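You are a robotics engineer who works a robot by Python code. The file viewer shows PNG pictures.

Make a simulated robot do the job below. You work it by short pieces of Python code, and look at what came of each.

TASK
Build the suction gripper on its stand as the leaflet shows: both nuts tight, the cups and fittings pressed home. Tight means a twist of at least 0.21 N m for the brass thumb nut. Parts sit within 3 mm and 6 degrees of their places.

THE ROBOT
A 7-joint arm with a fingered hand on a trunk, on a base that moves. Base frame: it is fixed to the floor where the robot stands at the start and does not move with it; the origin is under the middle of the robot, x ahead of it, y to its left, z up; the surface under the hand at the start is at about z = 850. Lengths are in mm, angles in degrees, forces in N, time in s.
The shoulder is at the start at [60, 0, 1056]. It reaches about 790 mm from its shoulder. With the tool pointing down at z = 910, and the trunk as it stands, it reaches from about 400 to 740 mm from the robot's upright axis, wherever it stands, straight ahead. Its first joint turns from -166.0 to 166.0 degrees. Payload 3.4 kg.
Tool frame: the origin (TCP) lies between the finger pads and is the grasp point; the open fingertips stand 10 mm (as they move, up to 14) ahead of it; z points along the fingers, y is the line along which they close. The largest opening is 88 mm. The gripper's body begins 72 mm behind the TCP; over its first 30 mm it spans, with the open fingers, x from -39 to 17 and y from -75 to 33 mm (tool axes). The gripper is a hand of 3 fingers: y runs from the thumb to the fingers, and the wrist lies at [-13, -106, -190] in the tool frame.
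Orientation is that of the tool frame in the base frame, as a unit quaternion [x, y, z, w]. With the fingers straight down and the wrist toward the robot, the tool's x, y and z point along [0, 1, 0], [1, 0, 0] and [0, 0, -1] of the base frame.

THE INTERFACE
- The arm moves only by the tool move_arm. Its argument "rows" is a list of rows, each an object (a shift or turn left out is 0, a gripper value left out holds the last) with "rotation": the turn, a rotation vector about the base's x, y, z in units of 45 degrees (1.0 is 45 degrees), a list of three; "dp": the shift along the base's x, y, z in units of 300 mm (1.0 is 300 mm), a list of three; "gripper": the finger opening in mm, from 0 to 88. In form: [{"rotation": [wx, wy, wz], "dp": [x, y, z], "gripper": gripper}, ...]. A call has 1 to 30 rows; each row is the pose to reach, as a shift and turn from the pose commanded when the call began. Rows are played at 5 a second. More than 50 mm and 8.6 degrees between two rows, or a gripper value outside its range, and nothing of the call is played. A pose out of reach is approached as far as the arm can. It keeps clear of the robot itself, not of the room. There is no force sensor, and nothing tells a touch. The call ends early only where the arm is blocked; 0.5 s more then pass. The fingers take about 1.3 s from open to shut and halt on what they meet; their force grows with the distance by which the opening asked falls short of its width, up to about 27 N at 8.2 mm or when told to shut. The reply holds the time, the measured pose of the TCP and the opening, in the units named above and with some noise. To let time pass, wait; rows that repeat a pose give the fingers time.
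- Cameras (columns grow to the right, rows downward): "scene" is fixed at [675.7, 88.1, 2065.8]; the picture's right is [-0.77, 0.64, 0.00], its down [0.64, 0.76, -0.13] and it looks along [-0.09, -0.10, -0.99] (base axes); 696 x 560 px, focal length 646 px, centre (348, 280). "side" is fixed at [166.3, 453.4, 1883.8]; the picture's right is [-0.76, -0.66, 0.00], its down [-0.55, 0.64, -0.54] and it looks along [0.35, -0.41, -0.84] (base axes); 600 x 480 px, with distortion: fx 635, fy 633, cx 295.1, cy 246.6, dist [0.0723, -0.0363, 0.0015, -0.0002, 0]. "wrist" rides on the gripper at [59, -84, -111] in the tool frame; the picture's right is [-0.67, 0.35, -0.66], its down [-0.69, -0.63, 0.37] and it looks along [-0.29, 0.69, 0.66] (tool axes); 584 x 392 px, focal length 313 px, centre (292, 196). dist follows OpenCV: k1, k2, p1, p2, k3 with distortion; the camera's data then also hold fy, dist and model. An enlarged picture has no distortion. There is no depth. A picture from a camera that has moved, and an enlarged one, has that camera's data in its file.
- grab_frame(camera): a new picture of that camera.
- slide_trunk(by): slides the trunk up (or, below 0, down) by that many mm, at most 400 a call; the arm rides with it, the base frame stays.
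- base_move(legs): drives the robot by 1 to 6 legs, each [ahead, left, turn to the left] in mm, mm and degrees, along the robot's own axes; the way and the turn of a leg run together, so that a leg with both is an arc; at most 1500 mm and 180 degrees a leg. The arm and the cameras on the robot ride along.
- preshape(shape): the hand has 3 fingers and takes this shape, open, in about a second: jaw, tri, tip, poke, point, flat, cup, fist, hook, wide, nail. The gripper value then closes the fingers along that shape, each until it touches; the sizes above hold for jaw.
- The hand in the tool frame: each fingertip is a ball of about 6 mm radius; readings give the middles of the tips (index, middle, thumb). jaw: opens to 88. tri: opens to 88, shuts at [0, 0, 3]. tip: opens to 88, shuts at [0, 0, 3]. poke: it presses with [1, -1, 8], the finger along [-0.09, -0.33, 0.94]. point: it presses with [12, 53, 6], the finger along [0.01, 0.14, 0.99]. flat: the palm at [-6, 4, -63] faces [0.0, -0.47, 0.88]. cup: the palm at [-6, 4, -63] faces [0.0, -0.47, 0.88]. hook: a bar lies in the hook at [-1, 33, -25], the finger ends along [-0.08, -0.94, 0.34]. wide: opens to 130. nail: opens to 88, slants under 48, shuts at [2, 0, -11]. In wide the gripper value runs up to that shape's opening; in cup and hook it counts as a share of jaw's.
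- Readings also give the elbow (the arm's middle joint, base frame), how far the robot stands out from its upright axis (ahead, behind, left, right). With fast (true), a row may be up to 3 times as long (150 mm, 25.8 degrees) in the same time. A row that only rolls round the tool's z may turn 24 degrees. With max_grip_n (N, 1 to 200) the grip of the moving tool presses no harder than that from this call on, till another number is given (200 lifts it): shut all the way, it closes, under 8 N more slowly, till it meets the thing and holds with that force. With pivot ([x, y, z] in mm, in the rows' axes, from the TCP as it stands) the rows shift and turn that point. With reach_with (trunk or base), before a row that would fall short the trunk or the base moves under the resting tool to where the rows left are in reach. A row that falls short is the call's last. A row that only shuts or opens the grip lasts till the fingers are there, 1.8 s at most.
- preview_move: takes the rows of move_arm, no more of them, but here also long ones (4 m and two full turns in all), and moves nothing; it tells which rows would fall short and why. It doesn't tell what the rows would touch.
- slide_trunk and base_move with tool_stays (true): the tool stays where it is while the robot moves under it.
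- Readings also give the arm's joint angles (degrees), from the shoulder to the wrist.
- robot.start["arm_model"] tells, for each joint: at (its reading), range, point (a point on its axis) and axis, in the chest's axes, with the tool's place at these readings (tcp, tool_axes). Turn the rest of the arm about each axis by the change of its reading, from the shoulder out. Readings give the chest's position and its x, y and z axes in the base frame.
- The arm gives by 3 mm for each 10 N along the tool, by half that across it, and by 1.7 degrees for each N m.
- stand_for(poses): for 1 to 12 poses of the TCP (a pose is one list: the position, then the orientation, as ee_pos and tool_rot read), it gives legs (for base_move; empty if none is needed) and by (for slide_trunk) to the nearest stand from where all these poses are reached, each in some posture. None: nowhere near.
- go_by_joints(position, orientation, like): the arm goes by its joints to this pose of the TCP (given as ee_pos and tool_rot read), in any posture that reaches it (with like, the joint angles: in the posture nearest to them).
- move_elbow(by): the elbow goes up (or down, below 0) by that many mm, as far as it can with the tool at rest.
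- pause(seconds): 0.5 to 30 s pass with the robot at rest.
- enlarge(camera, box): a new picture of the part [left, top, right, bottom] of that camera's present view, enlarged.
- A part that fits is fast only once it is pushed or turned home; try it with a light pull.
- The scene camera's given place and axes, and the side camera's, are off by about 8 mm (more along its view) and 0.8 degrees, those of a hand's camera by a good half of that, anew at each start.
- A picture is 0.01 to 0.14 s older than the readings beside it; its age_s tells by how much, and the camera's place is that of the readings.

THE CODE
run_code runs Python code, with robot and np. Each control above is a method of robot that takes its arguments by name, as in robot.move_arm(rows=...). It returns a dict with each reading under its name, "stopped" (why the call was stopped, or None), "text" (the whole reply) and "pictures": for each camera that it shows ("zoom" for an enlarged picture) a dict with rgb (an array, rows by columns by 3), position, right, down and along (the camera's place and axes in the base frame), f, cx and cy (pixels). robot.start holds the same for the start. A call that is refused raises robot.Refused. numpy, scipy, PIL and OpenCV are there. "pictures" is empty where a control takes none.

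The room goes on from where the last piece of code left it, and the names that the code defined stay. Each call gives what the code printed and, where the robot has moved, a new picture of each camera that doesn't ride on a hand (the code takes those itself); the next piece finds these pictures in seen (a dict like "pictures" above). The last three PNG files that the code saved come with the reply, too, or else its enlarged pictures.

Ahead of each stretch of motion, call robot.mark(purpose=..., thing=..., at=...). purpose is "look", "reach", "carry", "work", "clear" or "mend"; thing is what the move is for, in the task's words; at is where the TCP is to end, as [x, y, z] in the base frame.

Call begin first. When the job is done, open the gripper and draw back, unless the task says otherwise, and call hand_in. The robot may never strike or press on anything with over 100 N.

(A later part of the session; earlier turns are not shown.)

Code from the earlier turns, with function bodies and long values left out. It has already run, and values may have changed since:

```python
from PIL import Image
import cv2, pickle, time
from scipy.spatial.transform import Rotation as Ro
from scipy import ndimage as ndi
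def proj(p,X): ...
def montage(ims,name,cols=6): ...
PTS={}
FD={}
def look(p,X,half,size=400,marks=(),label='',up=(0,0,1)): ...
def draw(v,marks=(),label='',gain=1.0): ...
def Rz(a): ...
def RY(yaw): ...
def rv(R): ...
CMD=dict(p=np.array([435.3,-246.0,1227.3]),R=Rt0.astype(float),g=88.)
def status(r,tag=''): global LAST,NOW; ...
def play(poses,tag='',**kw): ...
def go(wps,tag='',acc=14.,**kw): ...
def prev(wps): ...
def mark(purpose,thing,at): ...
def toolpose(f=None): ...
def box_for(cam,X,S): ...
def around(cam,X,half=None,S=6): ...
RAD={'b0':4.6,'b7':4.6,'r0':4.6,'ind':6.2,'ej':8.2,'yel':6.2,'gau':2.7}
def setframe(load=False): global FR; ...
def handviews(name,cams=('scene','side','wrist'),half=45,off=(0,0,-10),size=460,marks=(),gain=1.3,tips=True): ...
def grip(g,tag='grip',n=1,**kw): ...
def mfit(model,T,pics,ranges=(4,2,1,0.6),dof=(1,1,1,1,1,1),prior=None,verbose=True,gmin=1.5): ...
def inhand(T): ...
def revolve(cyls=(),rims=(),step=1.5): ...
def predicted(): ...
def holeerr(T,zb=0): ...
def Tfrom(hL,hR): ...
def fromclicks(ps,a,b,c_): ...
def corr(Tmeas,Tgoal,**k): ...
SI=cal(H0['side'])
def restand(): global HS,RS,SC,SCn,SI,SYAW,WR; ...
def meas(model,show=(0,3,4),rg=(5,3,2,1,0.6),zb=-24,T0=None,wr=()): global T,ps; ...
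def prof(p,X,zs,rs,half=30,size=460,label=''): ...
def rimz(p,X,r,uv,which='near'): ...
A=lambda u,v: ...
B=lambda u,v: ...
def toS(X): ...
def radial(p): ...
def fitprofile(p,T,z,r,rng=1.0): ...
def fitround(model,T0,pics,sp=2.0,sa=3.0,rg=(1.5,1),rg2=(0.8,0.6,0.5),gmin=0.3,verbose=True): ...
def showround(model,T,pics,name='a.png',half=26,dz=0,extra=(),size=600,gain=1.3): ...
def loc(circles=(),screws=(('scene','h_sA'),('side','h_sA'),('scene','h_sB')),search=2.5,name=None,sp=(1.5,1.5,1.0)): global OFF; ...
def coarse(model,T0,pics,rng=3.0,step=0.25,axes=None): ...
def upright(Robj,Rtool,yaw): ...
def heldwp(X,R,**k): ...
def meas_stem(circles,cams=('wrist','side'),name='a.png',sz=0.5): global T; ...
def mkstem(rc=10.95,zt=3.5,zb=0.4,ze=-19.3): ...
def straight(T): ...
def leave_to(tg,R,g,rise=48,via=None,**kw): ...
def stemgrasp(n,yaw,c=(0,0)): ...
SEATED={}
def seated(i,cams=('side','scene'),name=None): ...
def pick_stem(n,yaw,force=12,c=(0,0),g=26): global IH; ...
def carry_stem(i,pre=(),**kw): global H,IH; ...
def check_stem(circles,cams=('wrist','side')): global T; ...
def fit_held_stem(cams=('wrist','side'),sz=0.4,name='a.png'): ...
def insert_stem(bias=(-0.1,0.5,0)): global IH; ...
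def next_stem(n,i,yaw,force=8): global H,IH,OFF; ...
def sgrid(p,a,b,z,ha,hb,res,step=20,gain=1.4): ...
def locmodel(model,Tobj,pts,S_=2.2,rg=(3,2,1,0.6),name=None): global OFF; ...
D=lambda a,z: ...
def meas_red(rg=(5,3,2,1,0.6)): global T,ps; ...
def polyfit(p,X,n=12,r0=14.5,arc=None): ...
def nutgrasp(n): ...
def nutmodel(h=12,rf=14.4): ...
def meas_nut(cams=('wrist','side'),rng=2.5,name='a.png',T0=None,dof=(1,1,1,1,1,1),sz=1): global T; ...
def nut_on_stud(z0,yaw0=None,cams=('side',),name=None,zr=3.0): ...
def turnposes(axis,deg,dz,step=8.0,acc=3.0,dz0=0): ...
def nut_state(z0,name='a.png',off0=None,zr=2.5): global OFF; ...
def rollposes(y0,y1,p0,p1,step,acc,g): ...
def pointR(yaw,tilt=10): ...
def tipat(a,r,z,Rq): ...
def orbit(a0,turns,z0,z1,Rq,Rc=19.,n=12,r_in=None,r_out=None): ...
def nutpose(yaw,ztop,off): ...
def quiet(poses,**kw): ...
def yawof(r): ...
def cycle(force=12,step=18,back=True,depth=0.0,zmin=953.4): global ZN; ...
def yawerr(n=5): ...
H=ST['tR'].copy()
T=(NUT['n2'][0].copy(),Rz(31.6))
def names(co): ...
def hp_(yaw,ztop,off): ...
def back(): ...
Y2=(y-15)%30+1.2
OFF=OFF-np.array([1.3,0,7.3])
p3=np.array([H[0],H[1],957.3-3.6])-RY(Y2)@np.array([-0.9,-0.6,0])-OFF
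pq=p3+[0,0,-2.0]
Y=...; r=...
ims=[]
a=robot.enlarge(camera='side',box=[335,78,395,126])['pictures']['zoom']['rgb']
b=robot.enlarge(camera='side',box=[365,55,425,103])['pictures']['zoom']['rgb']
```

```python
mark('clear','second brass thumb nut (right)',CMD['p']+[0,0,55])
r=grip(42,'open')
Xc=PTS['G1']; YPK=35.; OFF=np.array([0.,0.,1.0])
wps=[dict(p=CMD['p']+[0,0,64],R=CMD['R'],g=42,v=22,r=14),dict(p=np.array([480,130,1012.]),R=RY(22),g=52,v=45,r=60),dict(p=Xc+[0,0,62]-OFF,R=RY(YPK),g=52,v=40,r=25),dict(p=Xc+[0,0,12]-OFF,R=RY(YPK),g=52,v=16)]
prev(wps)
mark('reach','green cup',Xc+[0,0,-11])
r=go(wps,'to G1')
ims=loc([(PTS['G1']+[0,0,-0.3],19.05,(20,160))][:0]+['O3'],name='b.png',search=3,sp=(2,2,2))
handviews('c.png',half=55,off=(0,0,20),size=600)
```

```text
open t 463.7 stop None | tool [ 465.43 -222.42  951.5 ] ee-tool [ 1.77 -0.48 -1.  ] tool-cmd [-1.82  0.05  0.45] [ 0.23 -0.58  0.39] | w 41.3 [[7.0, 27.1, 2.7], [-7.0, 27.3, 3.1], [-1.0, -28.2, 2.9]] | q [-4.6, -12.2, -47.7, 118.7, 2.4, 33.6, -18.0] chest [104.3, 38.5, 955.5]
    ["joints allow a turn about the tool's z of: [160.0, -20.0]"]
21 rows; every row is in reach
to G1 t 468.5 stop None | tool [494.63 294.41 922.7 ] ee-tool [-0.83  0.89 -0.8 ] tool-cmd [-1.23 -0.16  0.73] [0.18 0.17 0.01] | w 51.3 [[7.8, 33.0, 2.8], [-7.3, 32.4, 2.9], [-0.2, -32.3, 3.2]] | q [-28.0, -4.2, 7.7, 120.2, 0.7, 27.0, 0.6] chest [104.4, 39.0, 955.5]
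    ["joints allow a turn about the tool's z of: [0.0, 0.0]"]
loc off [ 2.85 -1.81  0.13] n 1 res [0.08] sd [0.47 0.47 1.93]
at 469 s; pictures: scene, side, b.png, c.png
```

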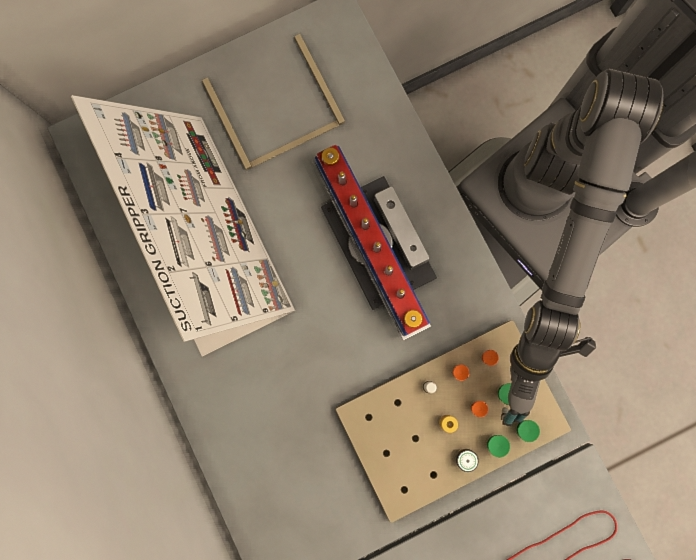

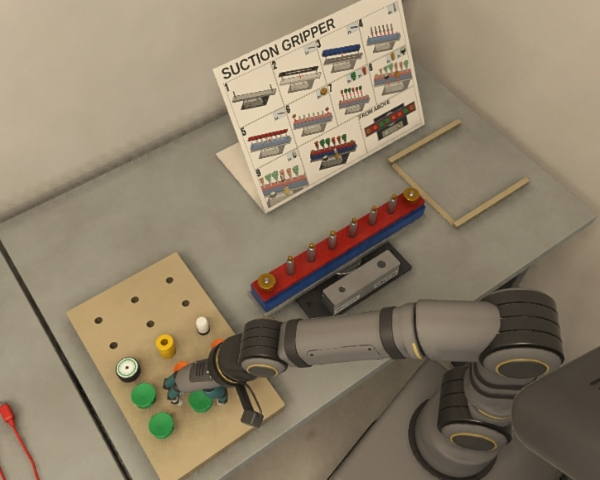

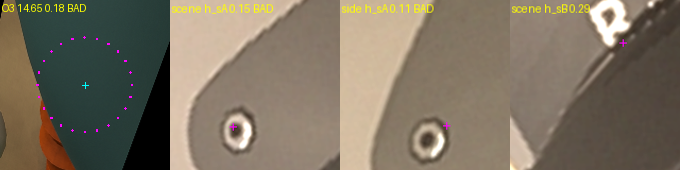

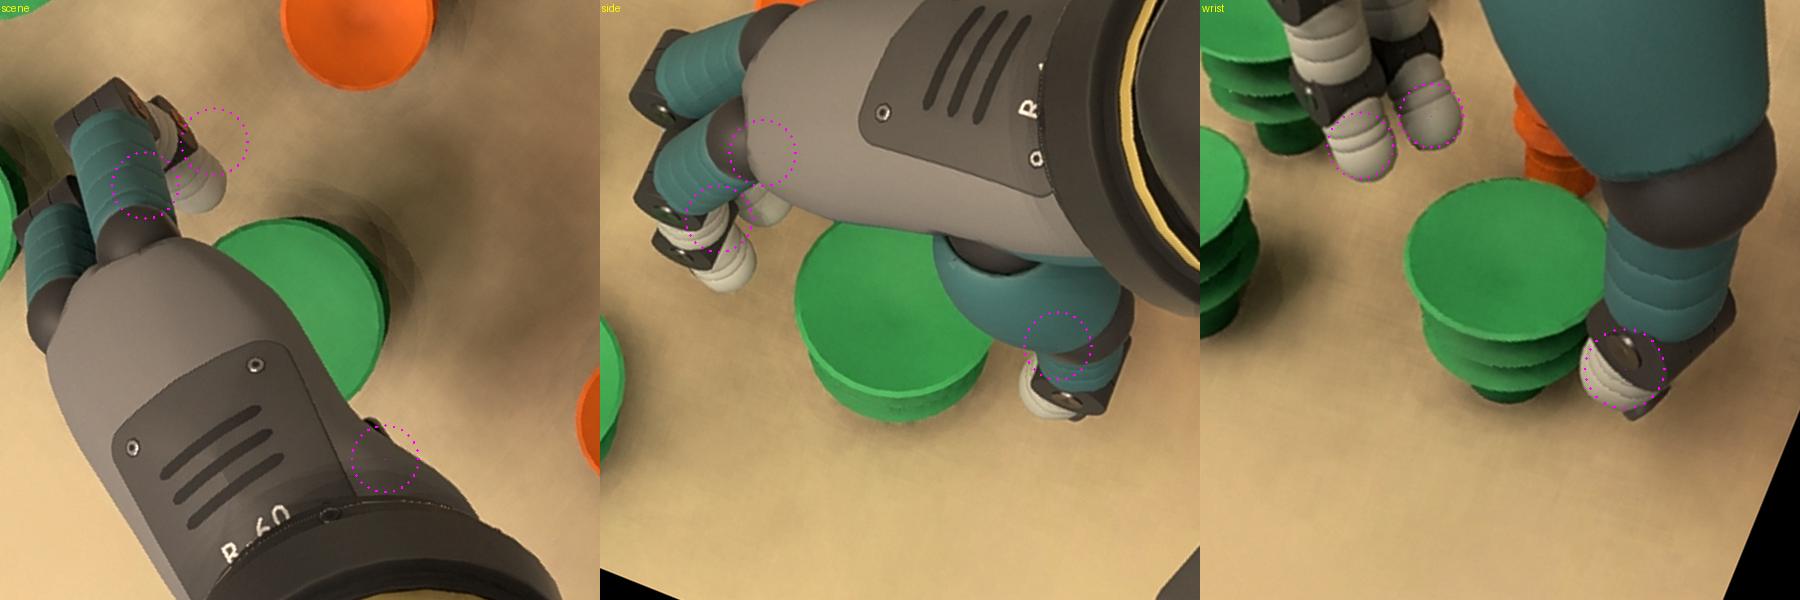

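```python
OFF=np.array([-3.,1.,1.])
ims=loc([],screws=(('scene','h_sA'),('side','h_sA'),('side','h_sB')),name='b.png',search=5,sp=(4,4,3))
handviews('c.png',half=55,off=(0,0,20),size=600,marks=[('circ',PTS[n],RAD[n],(0,255,255)) for n in ('G1','G2','G3')])
print(LAST['text'])
```

```text
loc off [-3.49  1.64  0.77] n 2 res [0.1, 5.91] sd [1.11 0.6  2.86]
t: 468.5
ee_pos: [493.8, 295.3, 921.9]
tool_rot: [0.462, 0.887, 0.001, -0.002]
width: 51.3
shape: tri
fingertips: [[7.8, 33.0, 2.8], [-7.3, 32.4, 2.9], [-0.2, -32.3, 3.2]]
joint angles: [-28.0, -4.2, 7.7, 120.2, 0.7, 27.0, 0.6]
elbow: [177.4, 50.9, 1218.2]
joints allow a turn about the tool's z of: [0.0, 0.0]
trunk travel left (down, up): [-429.0, 161.0]
robot x, y, heading: [102.0, 33.8, -0.2]
stands out: [445.0, 262.0, 296.0, 274.0]
chest position: [104.4, 39.0, 955.5]
chest axes: [[1.0, 0.0, 0.0006], [0.0, 1.0, -0.0008], [-0.0006, 0.0008, 1.0]]
at 469 s; pictures: b.png, c.png
```

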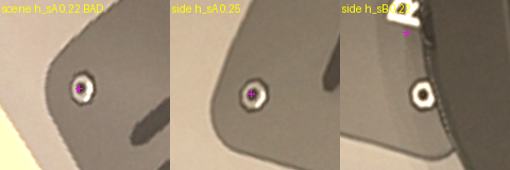

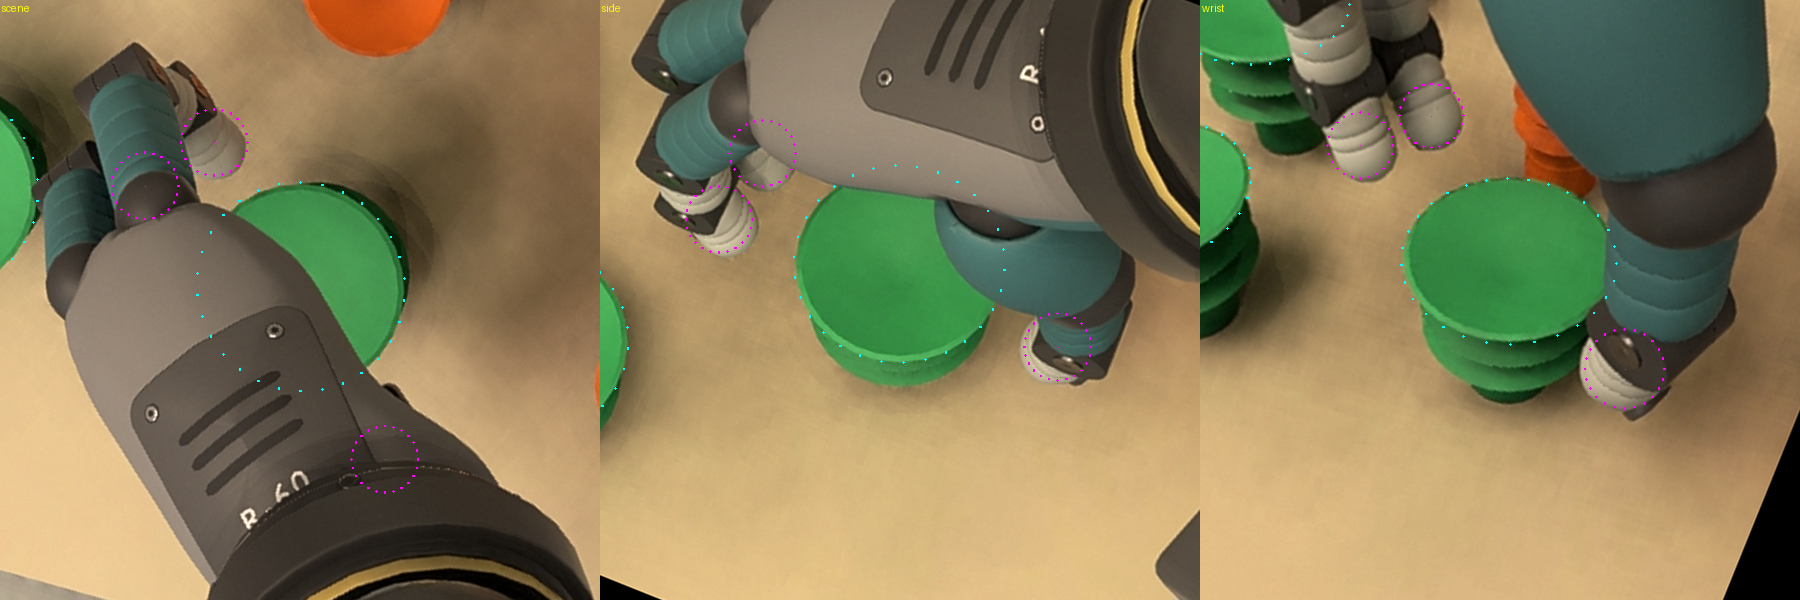

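```python
RIMG=revolve(rims=[(-0.05,19.1,(100,260)),(-1.0,19.1,(-70,20))])
ims=[];VW={}
for n in ('G1','G2','G3','O3','O1'):
    X=PTS[n]
    if not box_for('wrist',X,6)[1]: print(n,'not seen'); continue
    pz=around('wrist',X+[0,0,-18],half=28); v=look(pz,X+[0,0,-18],30,620,[],n,up=(0,0,1)); VW[n]=(pz,v)
    ims.append(draw(v,[('circ',X,RAD[n],(255,0,255))],n,1.6))
montage(ims,'a.png',3)
```

```text
O1 not seen
at 469 s; pictures: a.png
```

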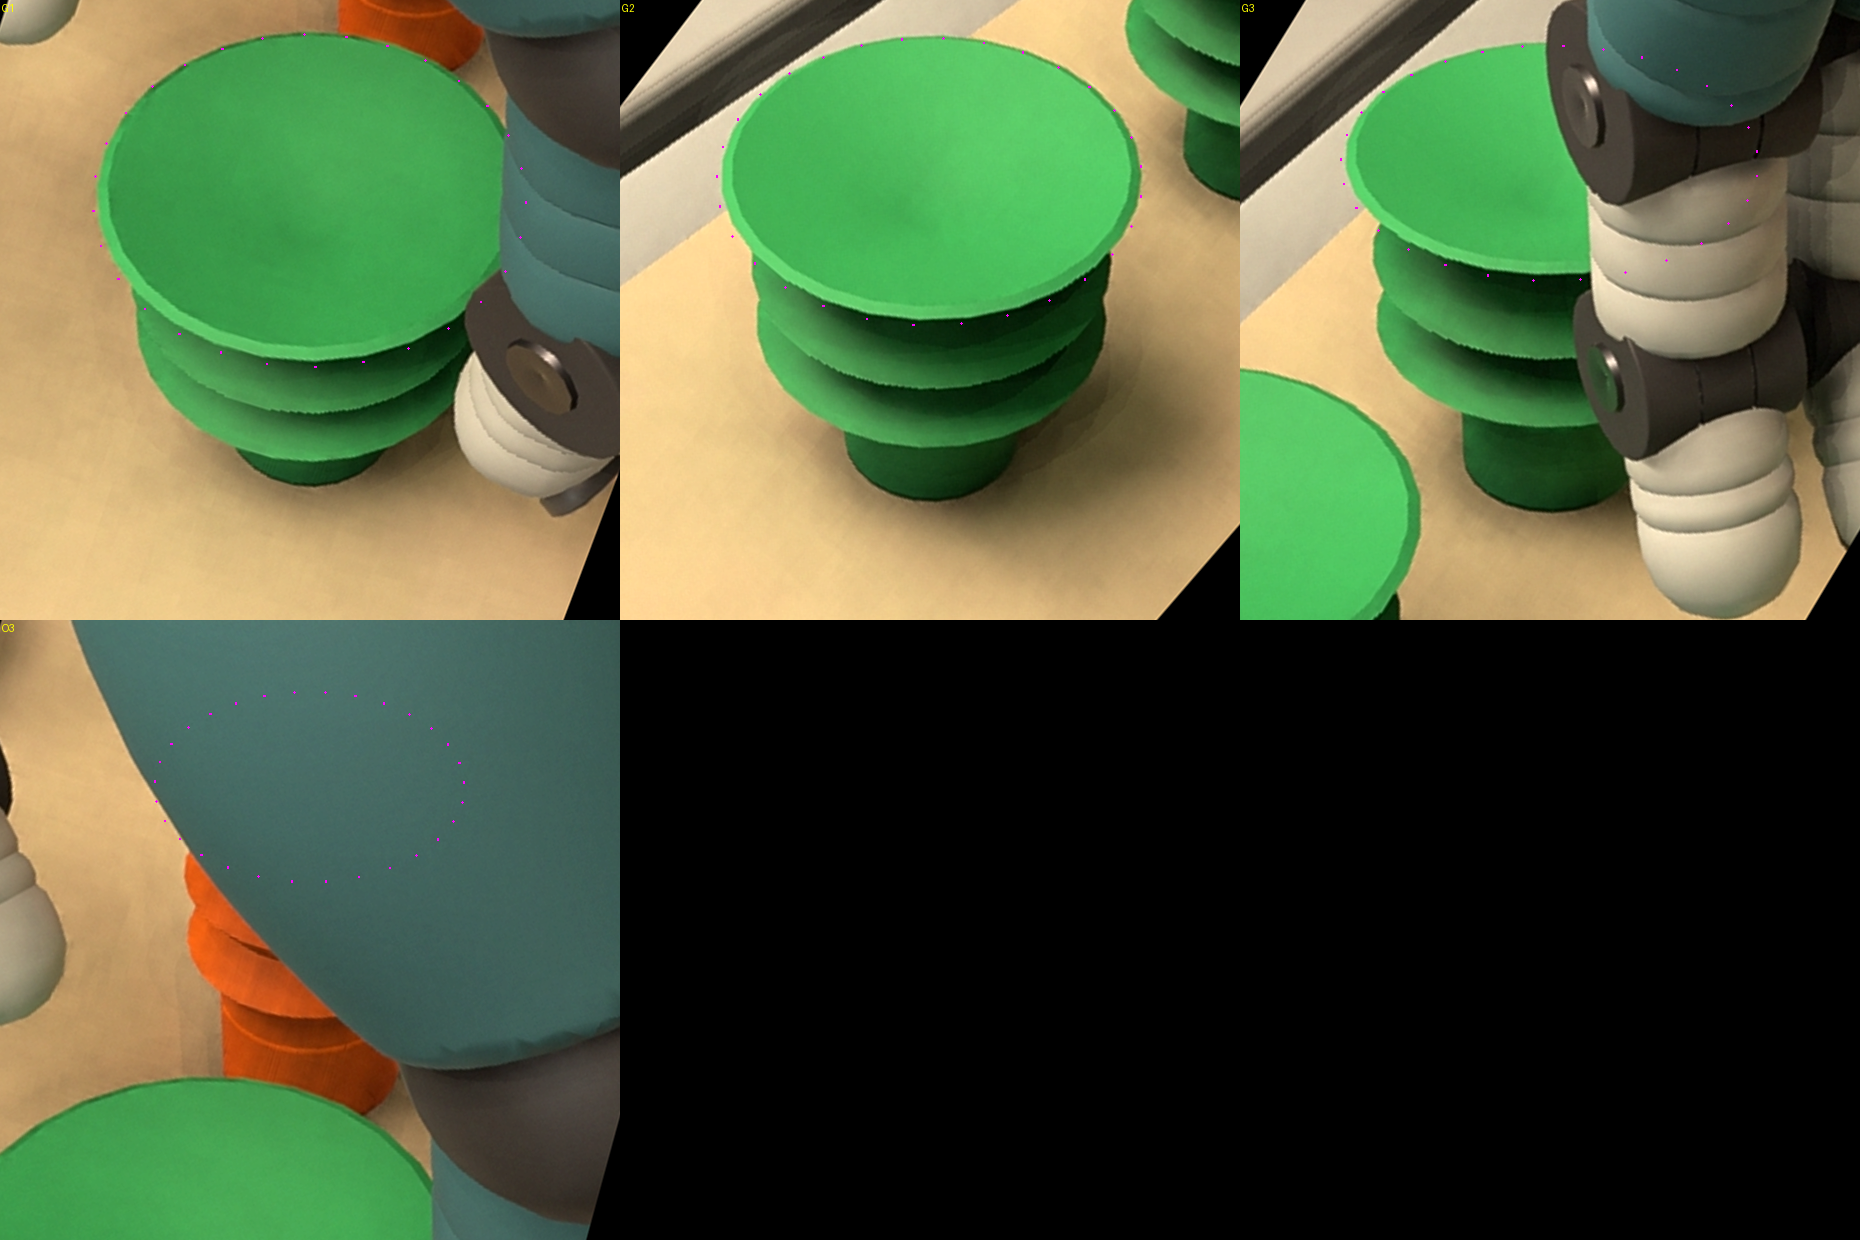

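```python
def scanprof(items,zs,rs,arc=(-75,75)):
    """edge strength of circles (z,r) about known vertical axes; items: (pic,X)"""
    out=np.zeros((len(zs),len(rs)))
    for it in items:
        pic,X=it[:2]; ar=it[2] if len(it)>2 else arc
        k=pic['f']/np.linalg.norm(X-pic['position']); im=cv2.GaussianBlur(np.sqrt(pic['rgb'].astype(np.float32)+6)*16,(0,0),max(0.1*k,0.8))
        gx=cv2.Sobel(im,cv2.CV_32F,1,0)*k/8; gy=cv2.Sobel(im,cv2.CV_32F,0,1)*k/8
        d=pic['position']-X; a=np.arctan2(d[1],d[0])+np.radians(np.linspace(ar[0],ar[1],50)); U=np.stack([np.cos(a),np.sin(a),0*a],-1); Tg=np.stack([-np.sin(a),np.cos(a),0*a],-1)
        for i,z_ in enumerate(zs):
            W=X+[0,0,z_]+rs[:,None,None]*U[None]; uv=proj(pic,W); tn=proj(pic,W+0.1*Tg[None])-uv; tn/=np.linalg.norm(tn,axis=-1,keepdims=True); Q=(uv-0.5).astype(np.float32)
            g=cv2.remap(gx,Q[...,0],Q[...,1],cv2.INTER_LINEAR)*tn[...,1:2]-cv2.remap(gy,Q[...,0],Q[...,1],cv2.INTER_LINEAR)*tn[...,0:1]
            out[i]+=np.sqrt(np.minimum(np.linalg.norm(g,axis=-1),100)).mean(1)
    return out/len(items)
def peaks(o,zs,rs,n=8):
    m=(o==ndi.maximum_filter(o,size=(15,15))); I=np.argwhere(m); I=I[np.argsort(-o[m])][:n]
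    return [(round(zs[i],2),round(rs[j],2),round(o[i,j],2)) for i,j in I]
# hand position from the three rims and the screws
RIMG=revolve(rims=[(-0.3,19.0,'all')])
for it in range(2):
    dd=[]
    for n in ('G1','G2'):
        pz=around('wrist',PTS[n]+[0,0,-18],half=28); Tq=mfit(RIMG,(PTS[n],np.eye(3)),[pz],ranges=(1.2,0.8,0.5),dof=(1,1,1,0,0,0),prior=lambda t,R:(t-PTS[n])/2); dd.append(Tq[0]-PTS[n]); print(n,dd[-1])
    break
zs=np.arange(-40,2,0.1); rs=np.arange(6,21,0.1)
sidep=[(around('side',PTS[n]+[0,0,-15]),PTS[n]) for n in ('G2','G3')]
print('side',peaks(scanprof(sidep,zs,rs,(-85,85)),zs,rs)); print('side far',peaks(scanprof(sidep,zs,rs,(60,300)),zs,rs,3))
```

```text
fit [('wrist', 33, 30)] t [496.43 294.43 911.23] yaw,rx,ry [-0.  0.  0.] sd [0.17 0.04 0.2 ]
G1 [ 0.58 -0.15  0.26]
  fit [('wrist', 36, 36)] t [513.21 362.84 911.05] yaw,rx,ry [-0.  0.  0.] sd [0.17 0.09 0.17]
G2 [0.76 0.26 0.08]
side [(np.float64(0.1), np.float64(18.9), np.float64(8.07)), (np.float64(-18.8), np.float64(16.9), np.float64(7.7)), (np.float64(-7.0), np.float64(18.3), np.float64(4.59)), (np.float64(-39.8), np.float64(10.0), np.float64(4.04)), (np.float64(-37.9), np.float64(6.0), np.float64(3.86)), (np.float64(-16.2), np.float64(13.5), np.float64(3.76)), (np.float64(-29.3), np.float64(8.7), np.float64(3.48)), (np.float64(-30.6), np.float64(8.3), np.float64(3.48))]
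side far [(np.float64(0.2), np.float64(18.9), np.float64(8.44)), (np.float64(-19.3), np.float64(16.9), np.float64(3.11)), (np.float64(-17.6), np.float64(17.1), np.float64(3.07))]
at 469 s; pictures: 1280_zoom.png, 1281_zoom.png, 1282_zoom.png
```

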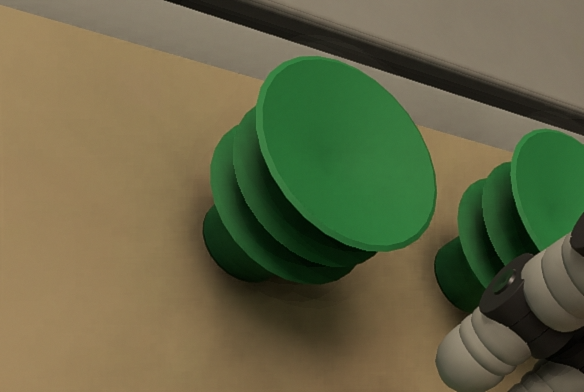

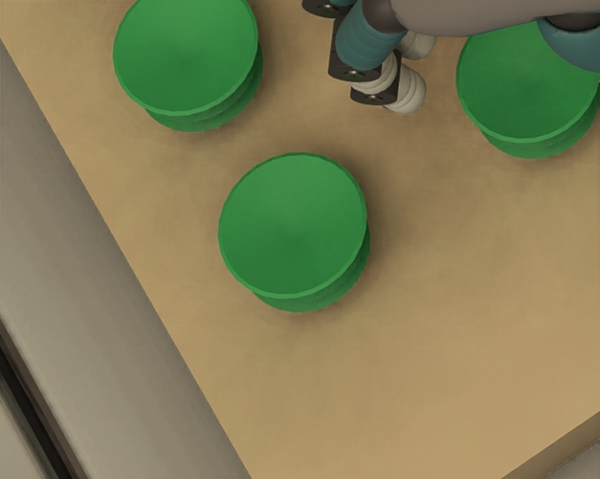

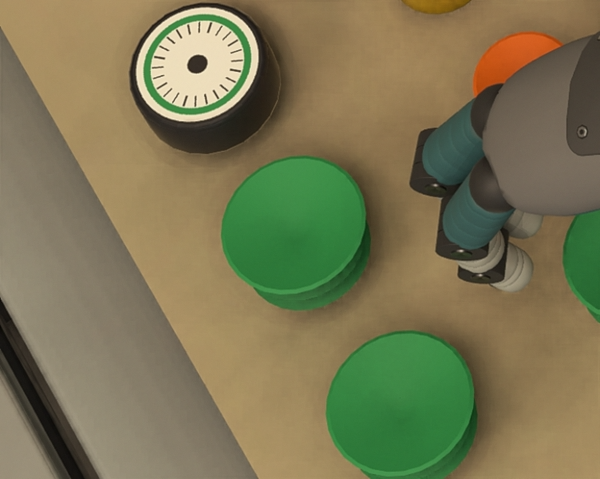

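```python
RIMG=revolve(rims=[(0.15,18.9,'all')])
dd=[]
for n in ('G1','G2'):
    pz=around('wrist',PTS[n]+[0,0,-18],half=28); Tq=mfit(RIMG,(PTS[n],np.eye(3)),[pz],ranges=(1.2,0.8,0.5),dof=(1,1,1,0,0,0),prior=lambda t,R:(t-PTS[n])/2); dd.append(Tq[0]-PTS[n]); print(n,dd[-1])
FD[FR][:3]-=np.mean(dd,0); OFF=FD[FR][:3].copy(); print(OFF)
wp_=[(around('wrist',PTS[n]+[0,0,-18],half=28),PTS[n],ar) for n,ar in (('G1',(-85,30)),('G2',(-85,85)),('G3',(-85,0)))]
o=scanprof(wp_,zs,rs); print([tuple(map(float,x)) for x in peaks(o,zs,rs,10)])
zs2=np.arange(-40,2,0.1); rs2=np.arange(6,16,0.1)
so=[(around('side',PTS[n]+[0,0,-15]),PTS[n]) for n in ('O1','O2')]+[(SI,PTS[n]) for n in ('O1','O2','O3')][:0]
print('O side',[tuple(map(float,x)) for x in peaks(scanprof(so,zs2,rs2,(-75,75)),zs2,rs2)]); print('far',[tuple(map(float,x)) for x in peaks(scanprof(so,zs2,rs2,(60,300)),zs2,rs2,2)])
ow=[(around('wrist',PTS['O3']+[0,0,-18],half=28),PTS['O3'],(-95,-10))]
print('O wrist',[tuple(map(float,x)) for x in peaks(scanprof(ow,zs2,rs2),zs2,rs2)])
Image.fromarray(np.uint8(np.clip(o[::-1]/o.max()*255,0,255))).resize((450,1260)).save('a.png')
```

```text
fit [('wrist', 33, 30)] t [495.85 294.44 911.46] yaw,rx,ry [-0.  0.  0.] sd [0.17 0.04 0.2 ]
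G1 [-0.   -0.13  0.49]
  fit [('wrist', 36, 36)] t [512.56 362.5  911.27] yaw,rx,ry [-0.  0.  0.] sd [0.17 0.09 0.17]
G2 [ 0.11 -0.08  0.3 ]
[-3.54  1.75  0.37]
[(0.1, 18.9, 9.8), (-18.8, 16.9, 9.71), (-37.2, 8.8, 9.4), (-10.7, 17.0, 8.64), (-20.2, 11.0, 5.69), (-28.0, 6.0, 5.6), (-18.5, 12.1, 5.59), (-22.6, 6.8, 5.51), (-27.4, 7.3, 5.48), (-16.6, 13.3, 5.45)]
O side [(-24.8, 6.4, 3.84), (-23.0, 7.0, 3.8), (-21.7, 7.4, 3.79), (-15.2, 9.6, 3.33), (-16.3, 6.0, 3.25), (-15.5, 6.2, 3.24), (-14.3, 11.3, 3.22), (-11.0, 11.0, 3.19)]
far [(0.6, 13.7, 3.99), (-27.6, 7.0, 3.56)]
O wrist [(-19.0, 11.8, 9.69), (-10.6, 12.1, 7.88), (-31.9, 9.0, 7.62), (-17.4, 6.0, 7.31), (-15.3, 6.9, 7.0), (-25.6, 9.0, 6.48), (-10.3, 9.6, 6.44), (-35.2, 6.0, 6.09)]
at 469 s; pictures: a.png
```

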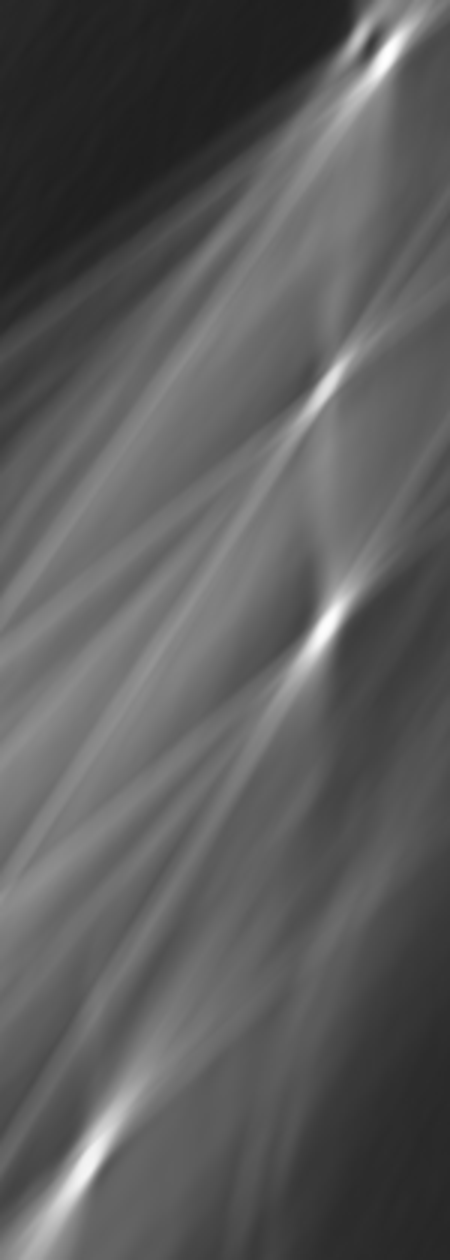

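```python
def cupmodel(k):
    d=0 if k=='G' else -5.0
    return revolve(cyls=[(-36.5,-31 if k=='G' else -28,8.87)],rims=[(0.15,18.9+d,'all'),(-10.7,16.93+d,(-80,40)),(-18.8,16.9+d,(-85,45)),(-37.2,8.87,(-60,60) if k=='G' else (-80,80))])
CUP={'G':cupmodel('G'),'O':cupmodel('O')}
def meas_cup(k,T0=None,cams=('wrist','side'),rng=2.5,name='a.png',extra=(),sa=4.0,sp=2.0):
    global T
    T0=T0 or predicted(); pics=[around(c,T0[0]+T0[1]@[0,0,-18],half=34) for c in cams]
    T0=coarse(CUP[k],T0,pics,rng=rng); T=fitround(CUP[k],T0,pics,sp=sp,sa=sa,rg=(1.5,1),rg2=(1.0,0.7,0.5))
    if name: showround(CUP[k],T,pics,name,half=36,dz=-20,extra=list(extra),size=560)
    ih=inhand(T); print('in hand',ih[0],'axis',np.degrees(ih[1][:2,2]),'| bottom',T[0]+T[1]@[0,0,-37.2],'tilt',np.degrees(T[1][:2,2]))
    return pics
def cupgrasp(n,yaw): return PTS[n]+[0,0,-11.7]-RY(yaw)@np.array([-0.7,0,0])
tg=cupgrasp('G1',YPK)
r=go([dict(p=tg-OFF+[0,0,14],R=RY(YPK),g=52,v=8,r=3),dict(p=tg-OFF,R=RY(YPK),g=52,v=7)],'down')
setframe(); FD[FR][:3]=OFF
def loc_by(model,Tobj,dz=-18,half=34,sp=2.0):
    global OFF
    pz=around('wrist',Tobj[0]+[0,0,dz],half=half); T1=coarse(model,Tobj,[pz],rng=4)
    Tq=mfit(model,T1,[pz],ranges=(1.5,1,0.6),dof=(1,1,1,0,0,0),prior=lambda t,R:(t-Tobj[0])/sp,gmin=0.3)
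    FD[FR][:3]+=Tobj[0]-Tq[0]; OFF=FD[FR][:3].copy(); print('off',OFF)
loc_by(CUP['G'],(PTS['G1'],np.eye(3))); print('tool-tg',toolpose()[0]-tg)
handviews('c.png',half=50,off=(0,0,0),size=560)
```

```text
down t 469.8 stop None | tool [497.59 293.26 899.59] ee-tool [-0.69 -0.36 -1.49] tool-cmd [-1.41 -0.14  0.7 ] [ 0.21  0.29 -0.  ] | w 51.3 [[7.8, 33.0, 2.8], [-7.3, 32.4, 2.9], [-0.2, -32.3, 3.2]] | q [-27.8, -1.7, 7.5, 122.2, 0.9, 22.5, -0.2] chest [104.5, 39.0, 955.5]
    ["joints allow a turn about the tool's z of: [0.0, 0.0]"]
  fit [('wrist', 77, 71)] t [494.88 295.22 911.56] yaw,rx,ry [-0.  0.  0.] sd [0.13 0.03 0.16]
off [-2.57  1.1  -0.22]
tool-tg [ 0.97 -0.65 -0.59]
at 470 s; pictures: scene, side, c.png
```

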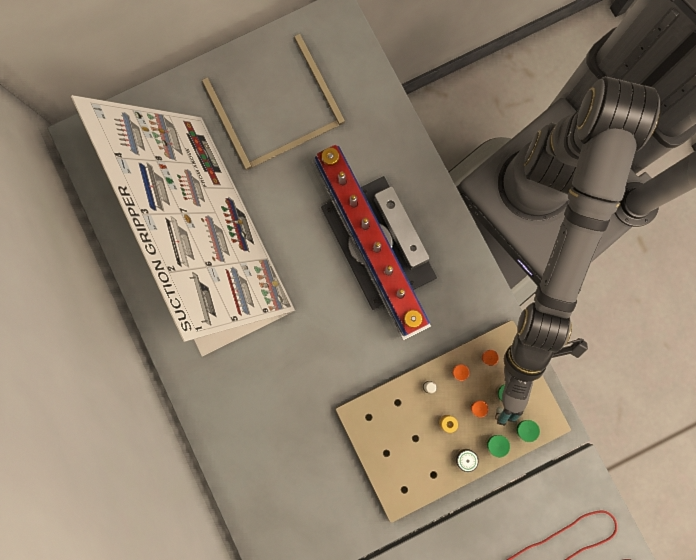

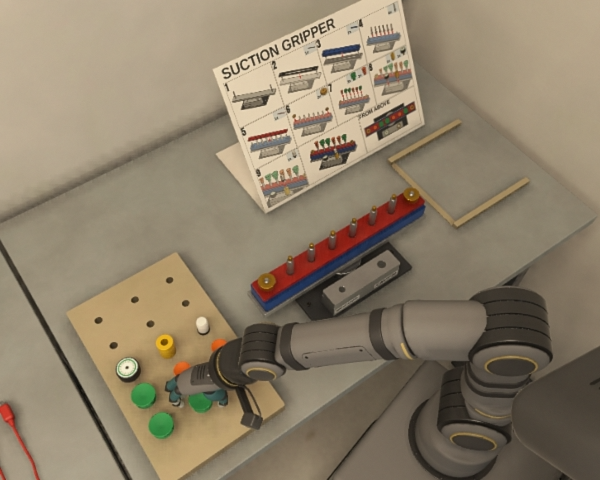

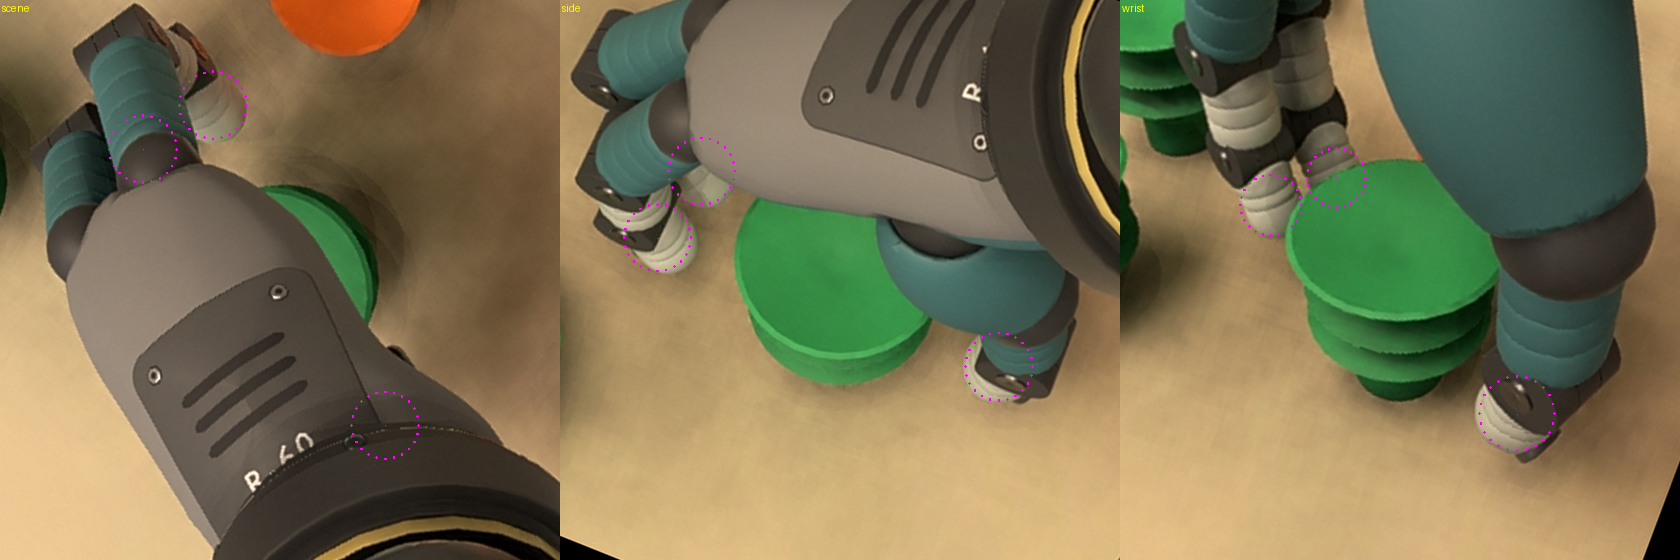

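```python
r=grip(0,'close',max_grip_n=12)
ims=loc([],screws=(('scene','h_sA'),('side','h_sA'),('side','h_sB')),name='b.png',search=2,sp=(1,1,1))
pics=meas_cup('G',T0=(PTS['G1'].copy(),np.eye(3))); IH=inhand(T); print(T[0]-PTS['G1'])
for i in range(1,7): seated(i)
```

```text
close t 472.3 stop None | tool [497.18 292.94 900.17] ee-tool [ 0.12 -0.24 -0.67] tool-cmd [-1.82 -0.46  1.27] [0.23 0.24 0.03] | w 26.6 [[7.4, 18.2, 3.2], [-8.5, 17.8, 2.8], [-0.8, -20.8, 3.0]] | q [-27.8, -1.9, 7.4, 122.3, 0.9, 22.6, -0.4] chest [104.4, 39.0, 955.5]
    ["joints allow a turn about the tool's z of: [0.0, 0.0]"]
loc off [-2.95  0.93 -0.31] n 2 res [0.04, 0.07] sd [0.38 0.27 0.93]
  fit [('wrist', 75, 63), ('side', 62, 52)] t [495.34 294.09 910.98] yaw,rx,ry [-0.01 -0.97 -1.09] sd [0.05 0.03 0.09 0.11 0.08]
in hand [  0.28  -0.73 -12.4 ] axis [ 1.74 -0.4 ] | bottom [496.05 293.46 873.8 ] tilt [-1.09  0.97]
[-0.52 -0.48  0.02]
  fit [('side', 71, 63), ('scene', 83, 69)] t [531.53  40.57 929.05] yaw,rx,ry [-0.   -0.32 -0.01] sd [0.06 0.06 0.1  0.09 0.09]
1 collar-hole [ 0.13 -0.75  0.36] top-hole [ 0.12 -0.41 60.66]
  fit [('side', 70, 62), ('scene', 81, 68)] t [520.95  -2.14 928.91] yaw,rx,ry [ 0.   -0.12  0.11] sd [0.05 0.05 0.1  0.09 0.08]
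2 collar-hole [0.23 0.28 0.21] top-hole [ 0.34  0.4  60.51]
  fit [('side', 71, 64), ('scene', 82, 64)] t [510.18 -45.6  928.89] yaw,rx,ry [-0.    0.   -0.04] sd [0.05 0.06 0.09 0.09 0.07]
3 collar-hole [0.15 0.57 0.18] top-hole [ 0.1   0.57 60.48]
  fit [('side', 72, 64), ('scene', 78, 71)] t [499.18 -90.45 928.95] yaw,rx,ry [ 0.    0.05 -0.2 ] sd [0.05 0.06 0.1  0.1  0.07]
4 collar-hole [-0.19 -0.54  0.23] top-hole [-0.39 -0.59 60.53]
  fit [('side', 73, 67), ('scene', 82, 73)] t [ 488.91 -134.38  928.75] yaw,rx,ry [-0.   -0.17 -0.06] sd [0.05 0.07 0.09 0.1  0.07]
5 collar-hole [ 0.22 -0.74  0.02] top-hole [ 0.16 -0.56 60.32]
  fit [('side', 68, 62), ('scene', 77, 70)] t [ 478.35 -178.    928.77] yaw,rx,ry [-0.   -0.15 -0.19] sd [0.05 0.07 0.09 0.1  0.07]
6 collar-hole [ 0.34 -0.6   0.03] top-hole [ 0.14 -0.44 60.33]
at 472 s; pictures: scene, side, b.png, a.png
```

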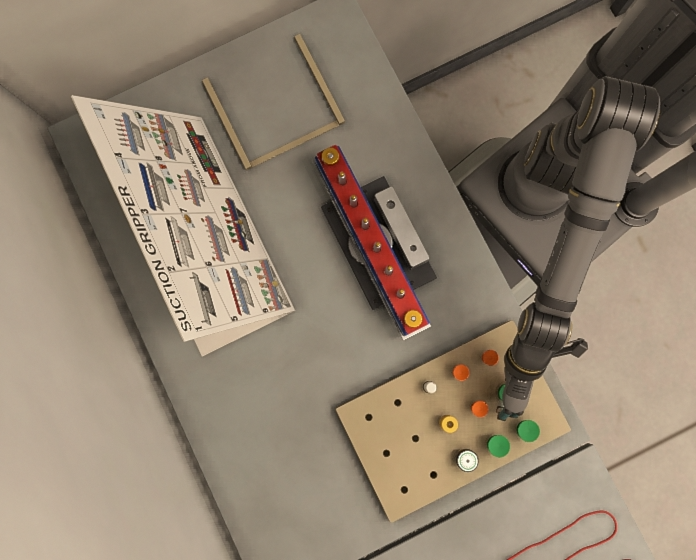

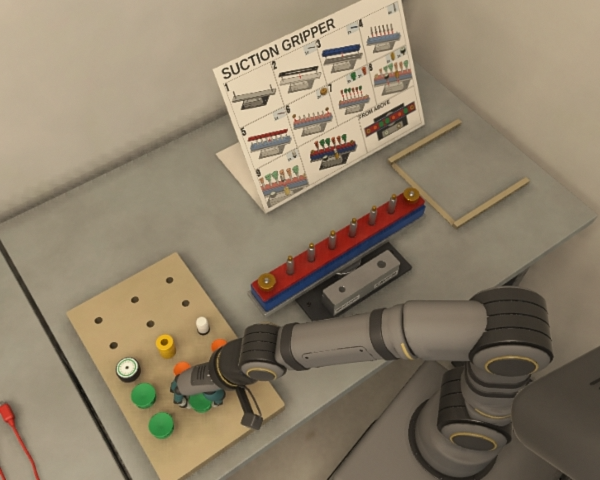

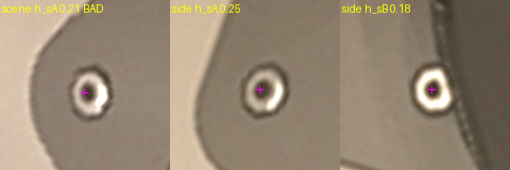

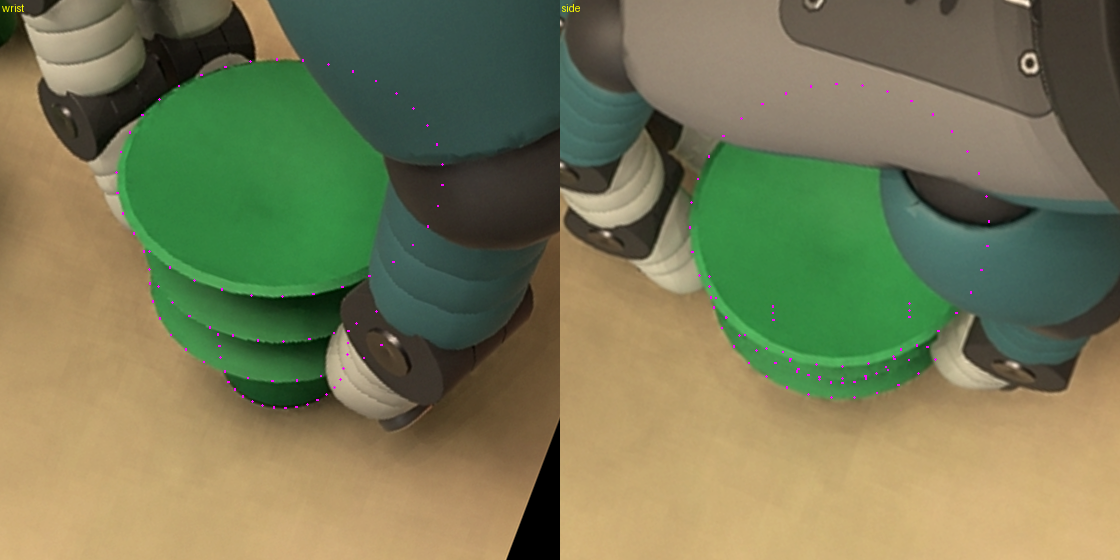

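```python
TIP={i:SEATED[i][0]+SEATED[i][1]@[0,0,60.3] for i in range(1,7)}; YPL=20.
def carry_cup(i,name,gap=5.0):
    global OFF
    Rg_=upright(T[1],toolpose()[1],YPL); top=TIP[i]+[0,0,37.2+gap]; p_here=CMD['p'].copy()
    OFF=OFFBAR.copy()
    w3=heldwp(top+[0,0,17],Rg_,g=0,v=42,r=15); w4=heldwp(top,Rg_,g=0,v=9)
    mid=p_here+(w3['p']-p_here)*min(0.45,150/np.linalg.norm((w3['p']-p_here)[:2])); mid[2]=w3['p'][2]-4
    wps=[dict(p=p_here+[0,0,62],R=CMD['R'],g=0,v=24,r=30),dict(p=mid,R=RY((YPK+YPL)/2),g=0,v=42,r=50),w3,w4]
    prev(wps); mark('carry',name,w4['p']+[0,0,-gap-10])
    return go(wps,'carry')
OFFBAR=np.array([-1.5,0.,0.5])
r=carry_cup(6,'green cup (onto the rightmost stem)')
ims=loc([],name='b.png',search=4,sp=(3,3,2))
pics=meas_cup('G',extra=[('circ',TIP[6],3.0,(0,255,255)),('circ',TIP[6]+[0,0,-10],6.0,(0,255,255))]); print('bottom-tip',T[0]+T[1]@[0,0,-37.2]-TIP[6])
handviews('c.png',half=70,off=(0,0,20),size=600,marks=[('circ',TIP[j],3.0,(0,255,255)) for j in (4,5,6)])
```

```text
19 rows; every row is in reach
carry t 476.6 stop None | tool [ 477.85 -179.32 1020.11] ee-tool [ 1.35 -1.68 -1.01] tool-cmd [-2.37 -1.79  1.75] [ 0.24 -0.14  0.41] | w 25.7 [[7.4, 18.2, 3.2], [-7.1, 17.8, 4.4], [-0.5, -21.8, 2.7]] | q [-51.0, -10.1, -94.5, 96.0, 25.3, 70.1, -70.6] chest [104.4, 38.4, 955.6]
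    ["joints allow a turn about the tool's z of: [180.0, -70.0]"]
loc off [-0.8  -0.91  0.5 ] n 3 res [0.04, 0.01, 0.05] sd [0.18 0.28 0.52]
  fit [('wrist', 71, 63), ('side', 80, 75)] t [ 479.17 -179.19 1031.14] yaw,rx,ry [-14.63   1.22   1.28] sd [0.04 0.03 0.05 0.08 0.07]
in hand [ -0.21  -0.53 -12.29] axis [0.18 0.16] | bottom [ 478.57 -178.21  993.96] tilt [ 0.93 -1.51]
bottom-tip [ 0.42 -0.37  4.89]
at 477 s; pictures: scene, side, b.png, a.png, c.png
```

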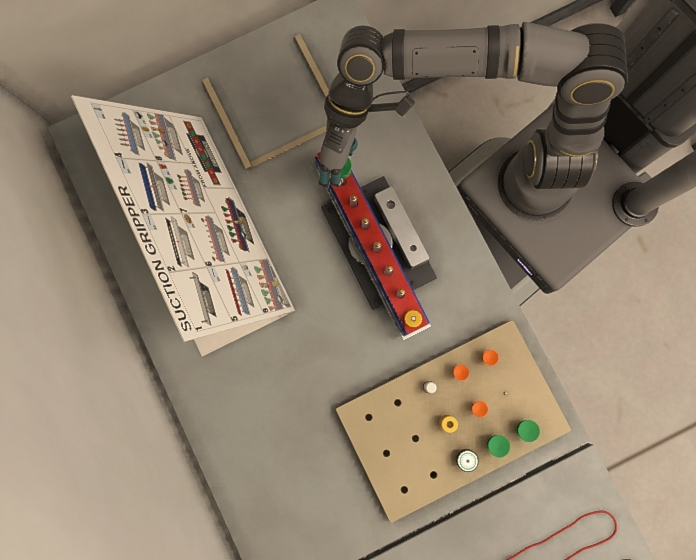

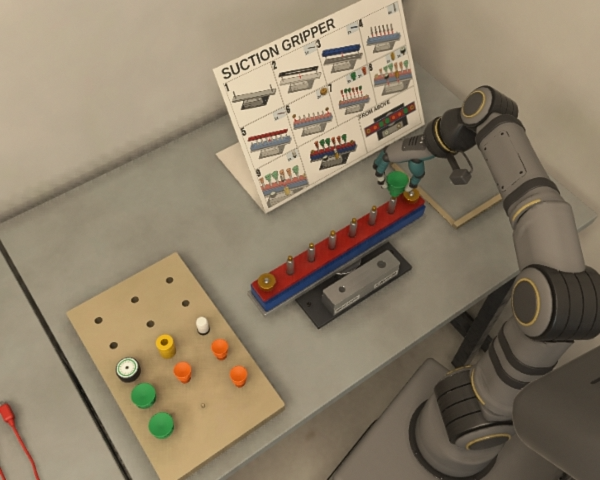

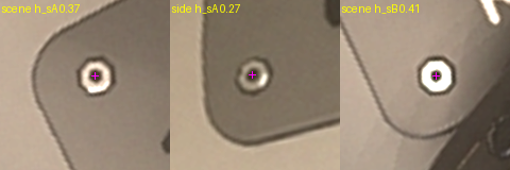

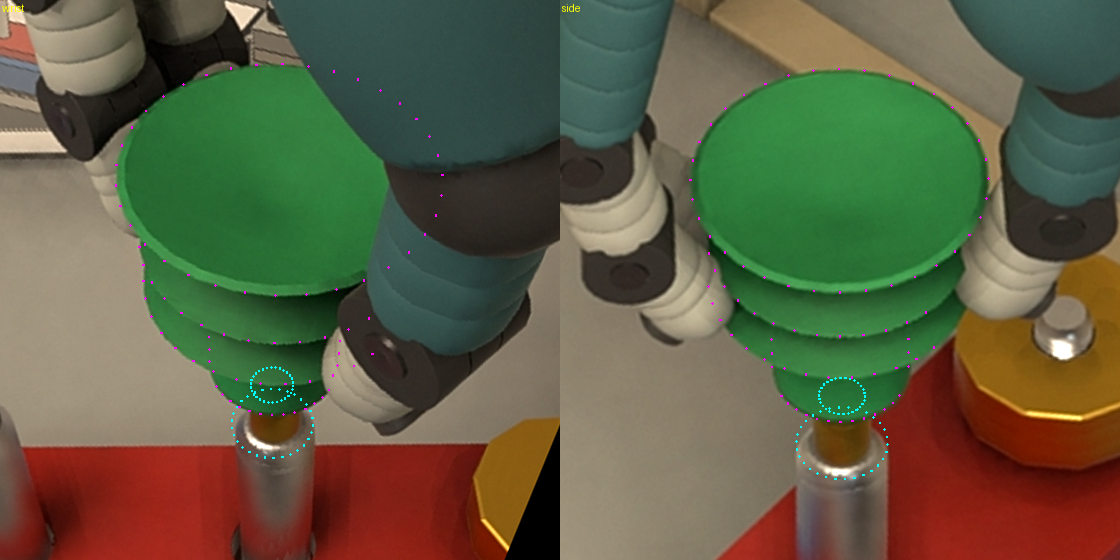

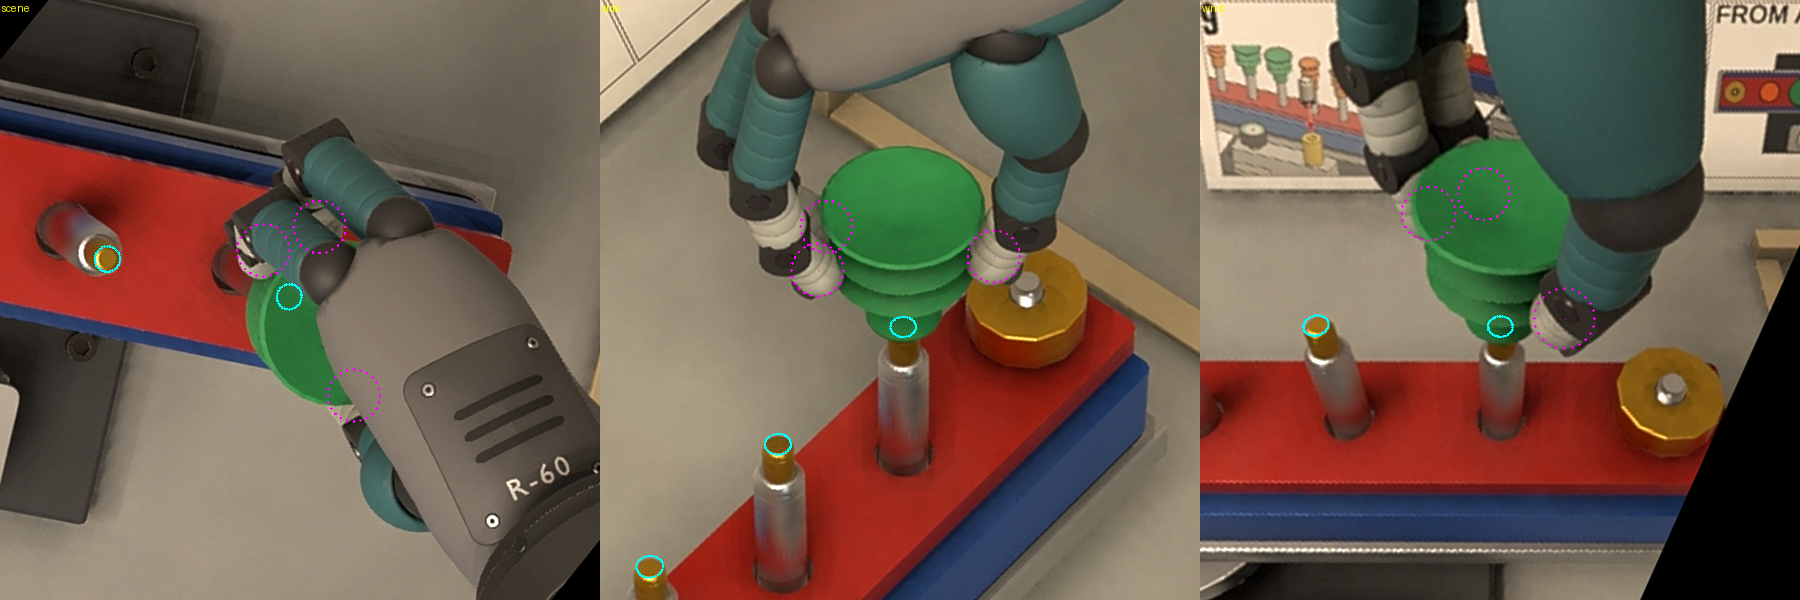

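```python
def cup_axis(i,top_z):
    return (np.array([TIP[i][0],TIP[i][1],top_z]),straight(T))
def cup_state(k,i,name='a.png',T0=None):
    loc([],search=3,sp=(2,2,3)); 
    pics=meas_cup(k,T0=T0,name=name,extra=[('circ',TIP[i]+[0,0,-10],6.0,(0,255,255))],sp=3.0)
    b=T[0]+T[1]@[0,0,-37.2]-TIP[i]; print('   => bottom - tip',b); return b
i=6; k='G'
w1=corr(T,cup_axis(i,TIP[i][2]+37.2+2.0),g=0,v=2.5,r=1); w2=corr(T,cup_axis(i,TIP[i][2]+37.2-10.0),g=0,v=3.0)
IH=inhand(T)
r=go([w1,w2],'on stem')
b=cup_state(k,i)
```

```text
on stem t 479.5 stop None | tool [ 477.42 -175.81 1003.18] ee-tool [ 2.18 -2.09 -0.88] tool-cmd [-1.98  0.7  -0.29] [ 0.58 -0.01  0.4 ] | w 21.7 [[7.6, 15.7, 3.1], [-8.0, 16.0, 3.0], [1.2, -18.3, 1.9]] | q [-42.8, -9.4, -87.1, 100.6, 26.7, 66.3, -73.7] chest [104.3, 38.3, 955.8]
    ["joints allow a turn about the tool's z of: [190.0, -80.0]"]
loc off [-0.97  0.4  -1.02] n 3 res [0.05, 0.08, 0.04] sd [0.18 0.27 0.54]
  fit [('wrist', 76, 63), ('side', 80, 74)] t [ 478.7  -176.23 1016.78] yaw,rx,ry [-14.63  -1.04   0.01] sd [0.04 0.03 0.06 0.09 0.08]
in hand [ -0.06   0.25 -14.33] axis [1.39 0.76] | bottom [ 478.52 -176.88  979.59] tilt [0.27 1.  ]
   => bottom - tip [ 0.38  0.96 -9.48]
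at 480 s; pictures: scene, side, a.png
```

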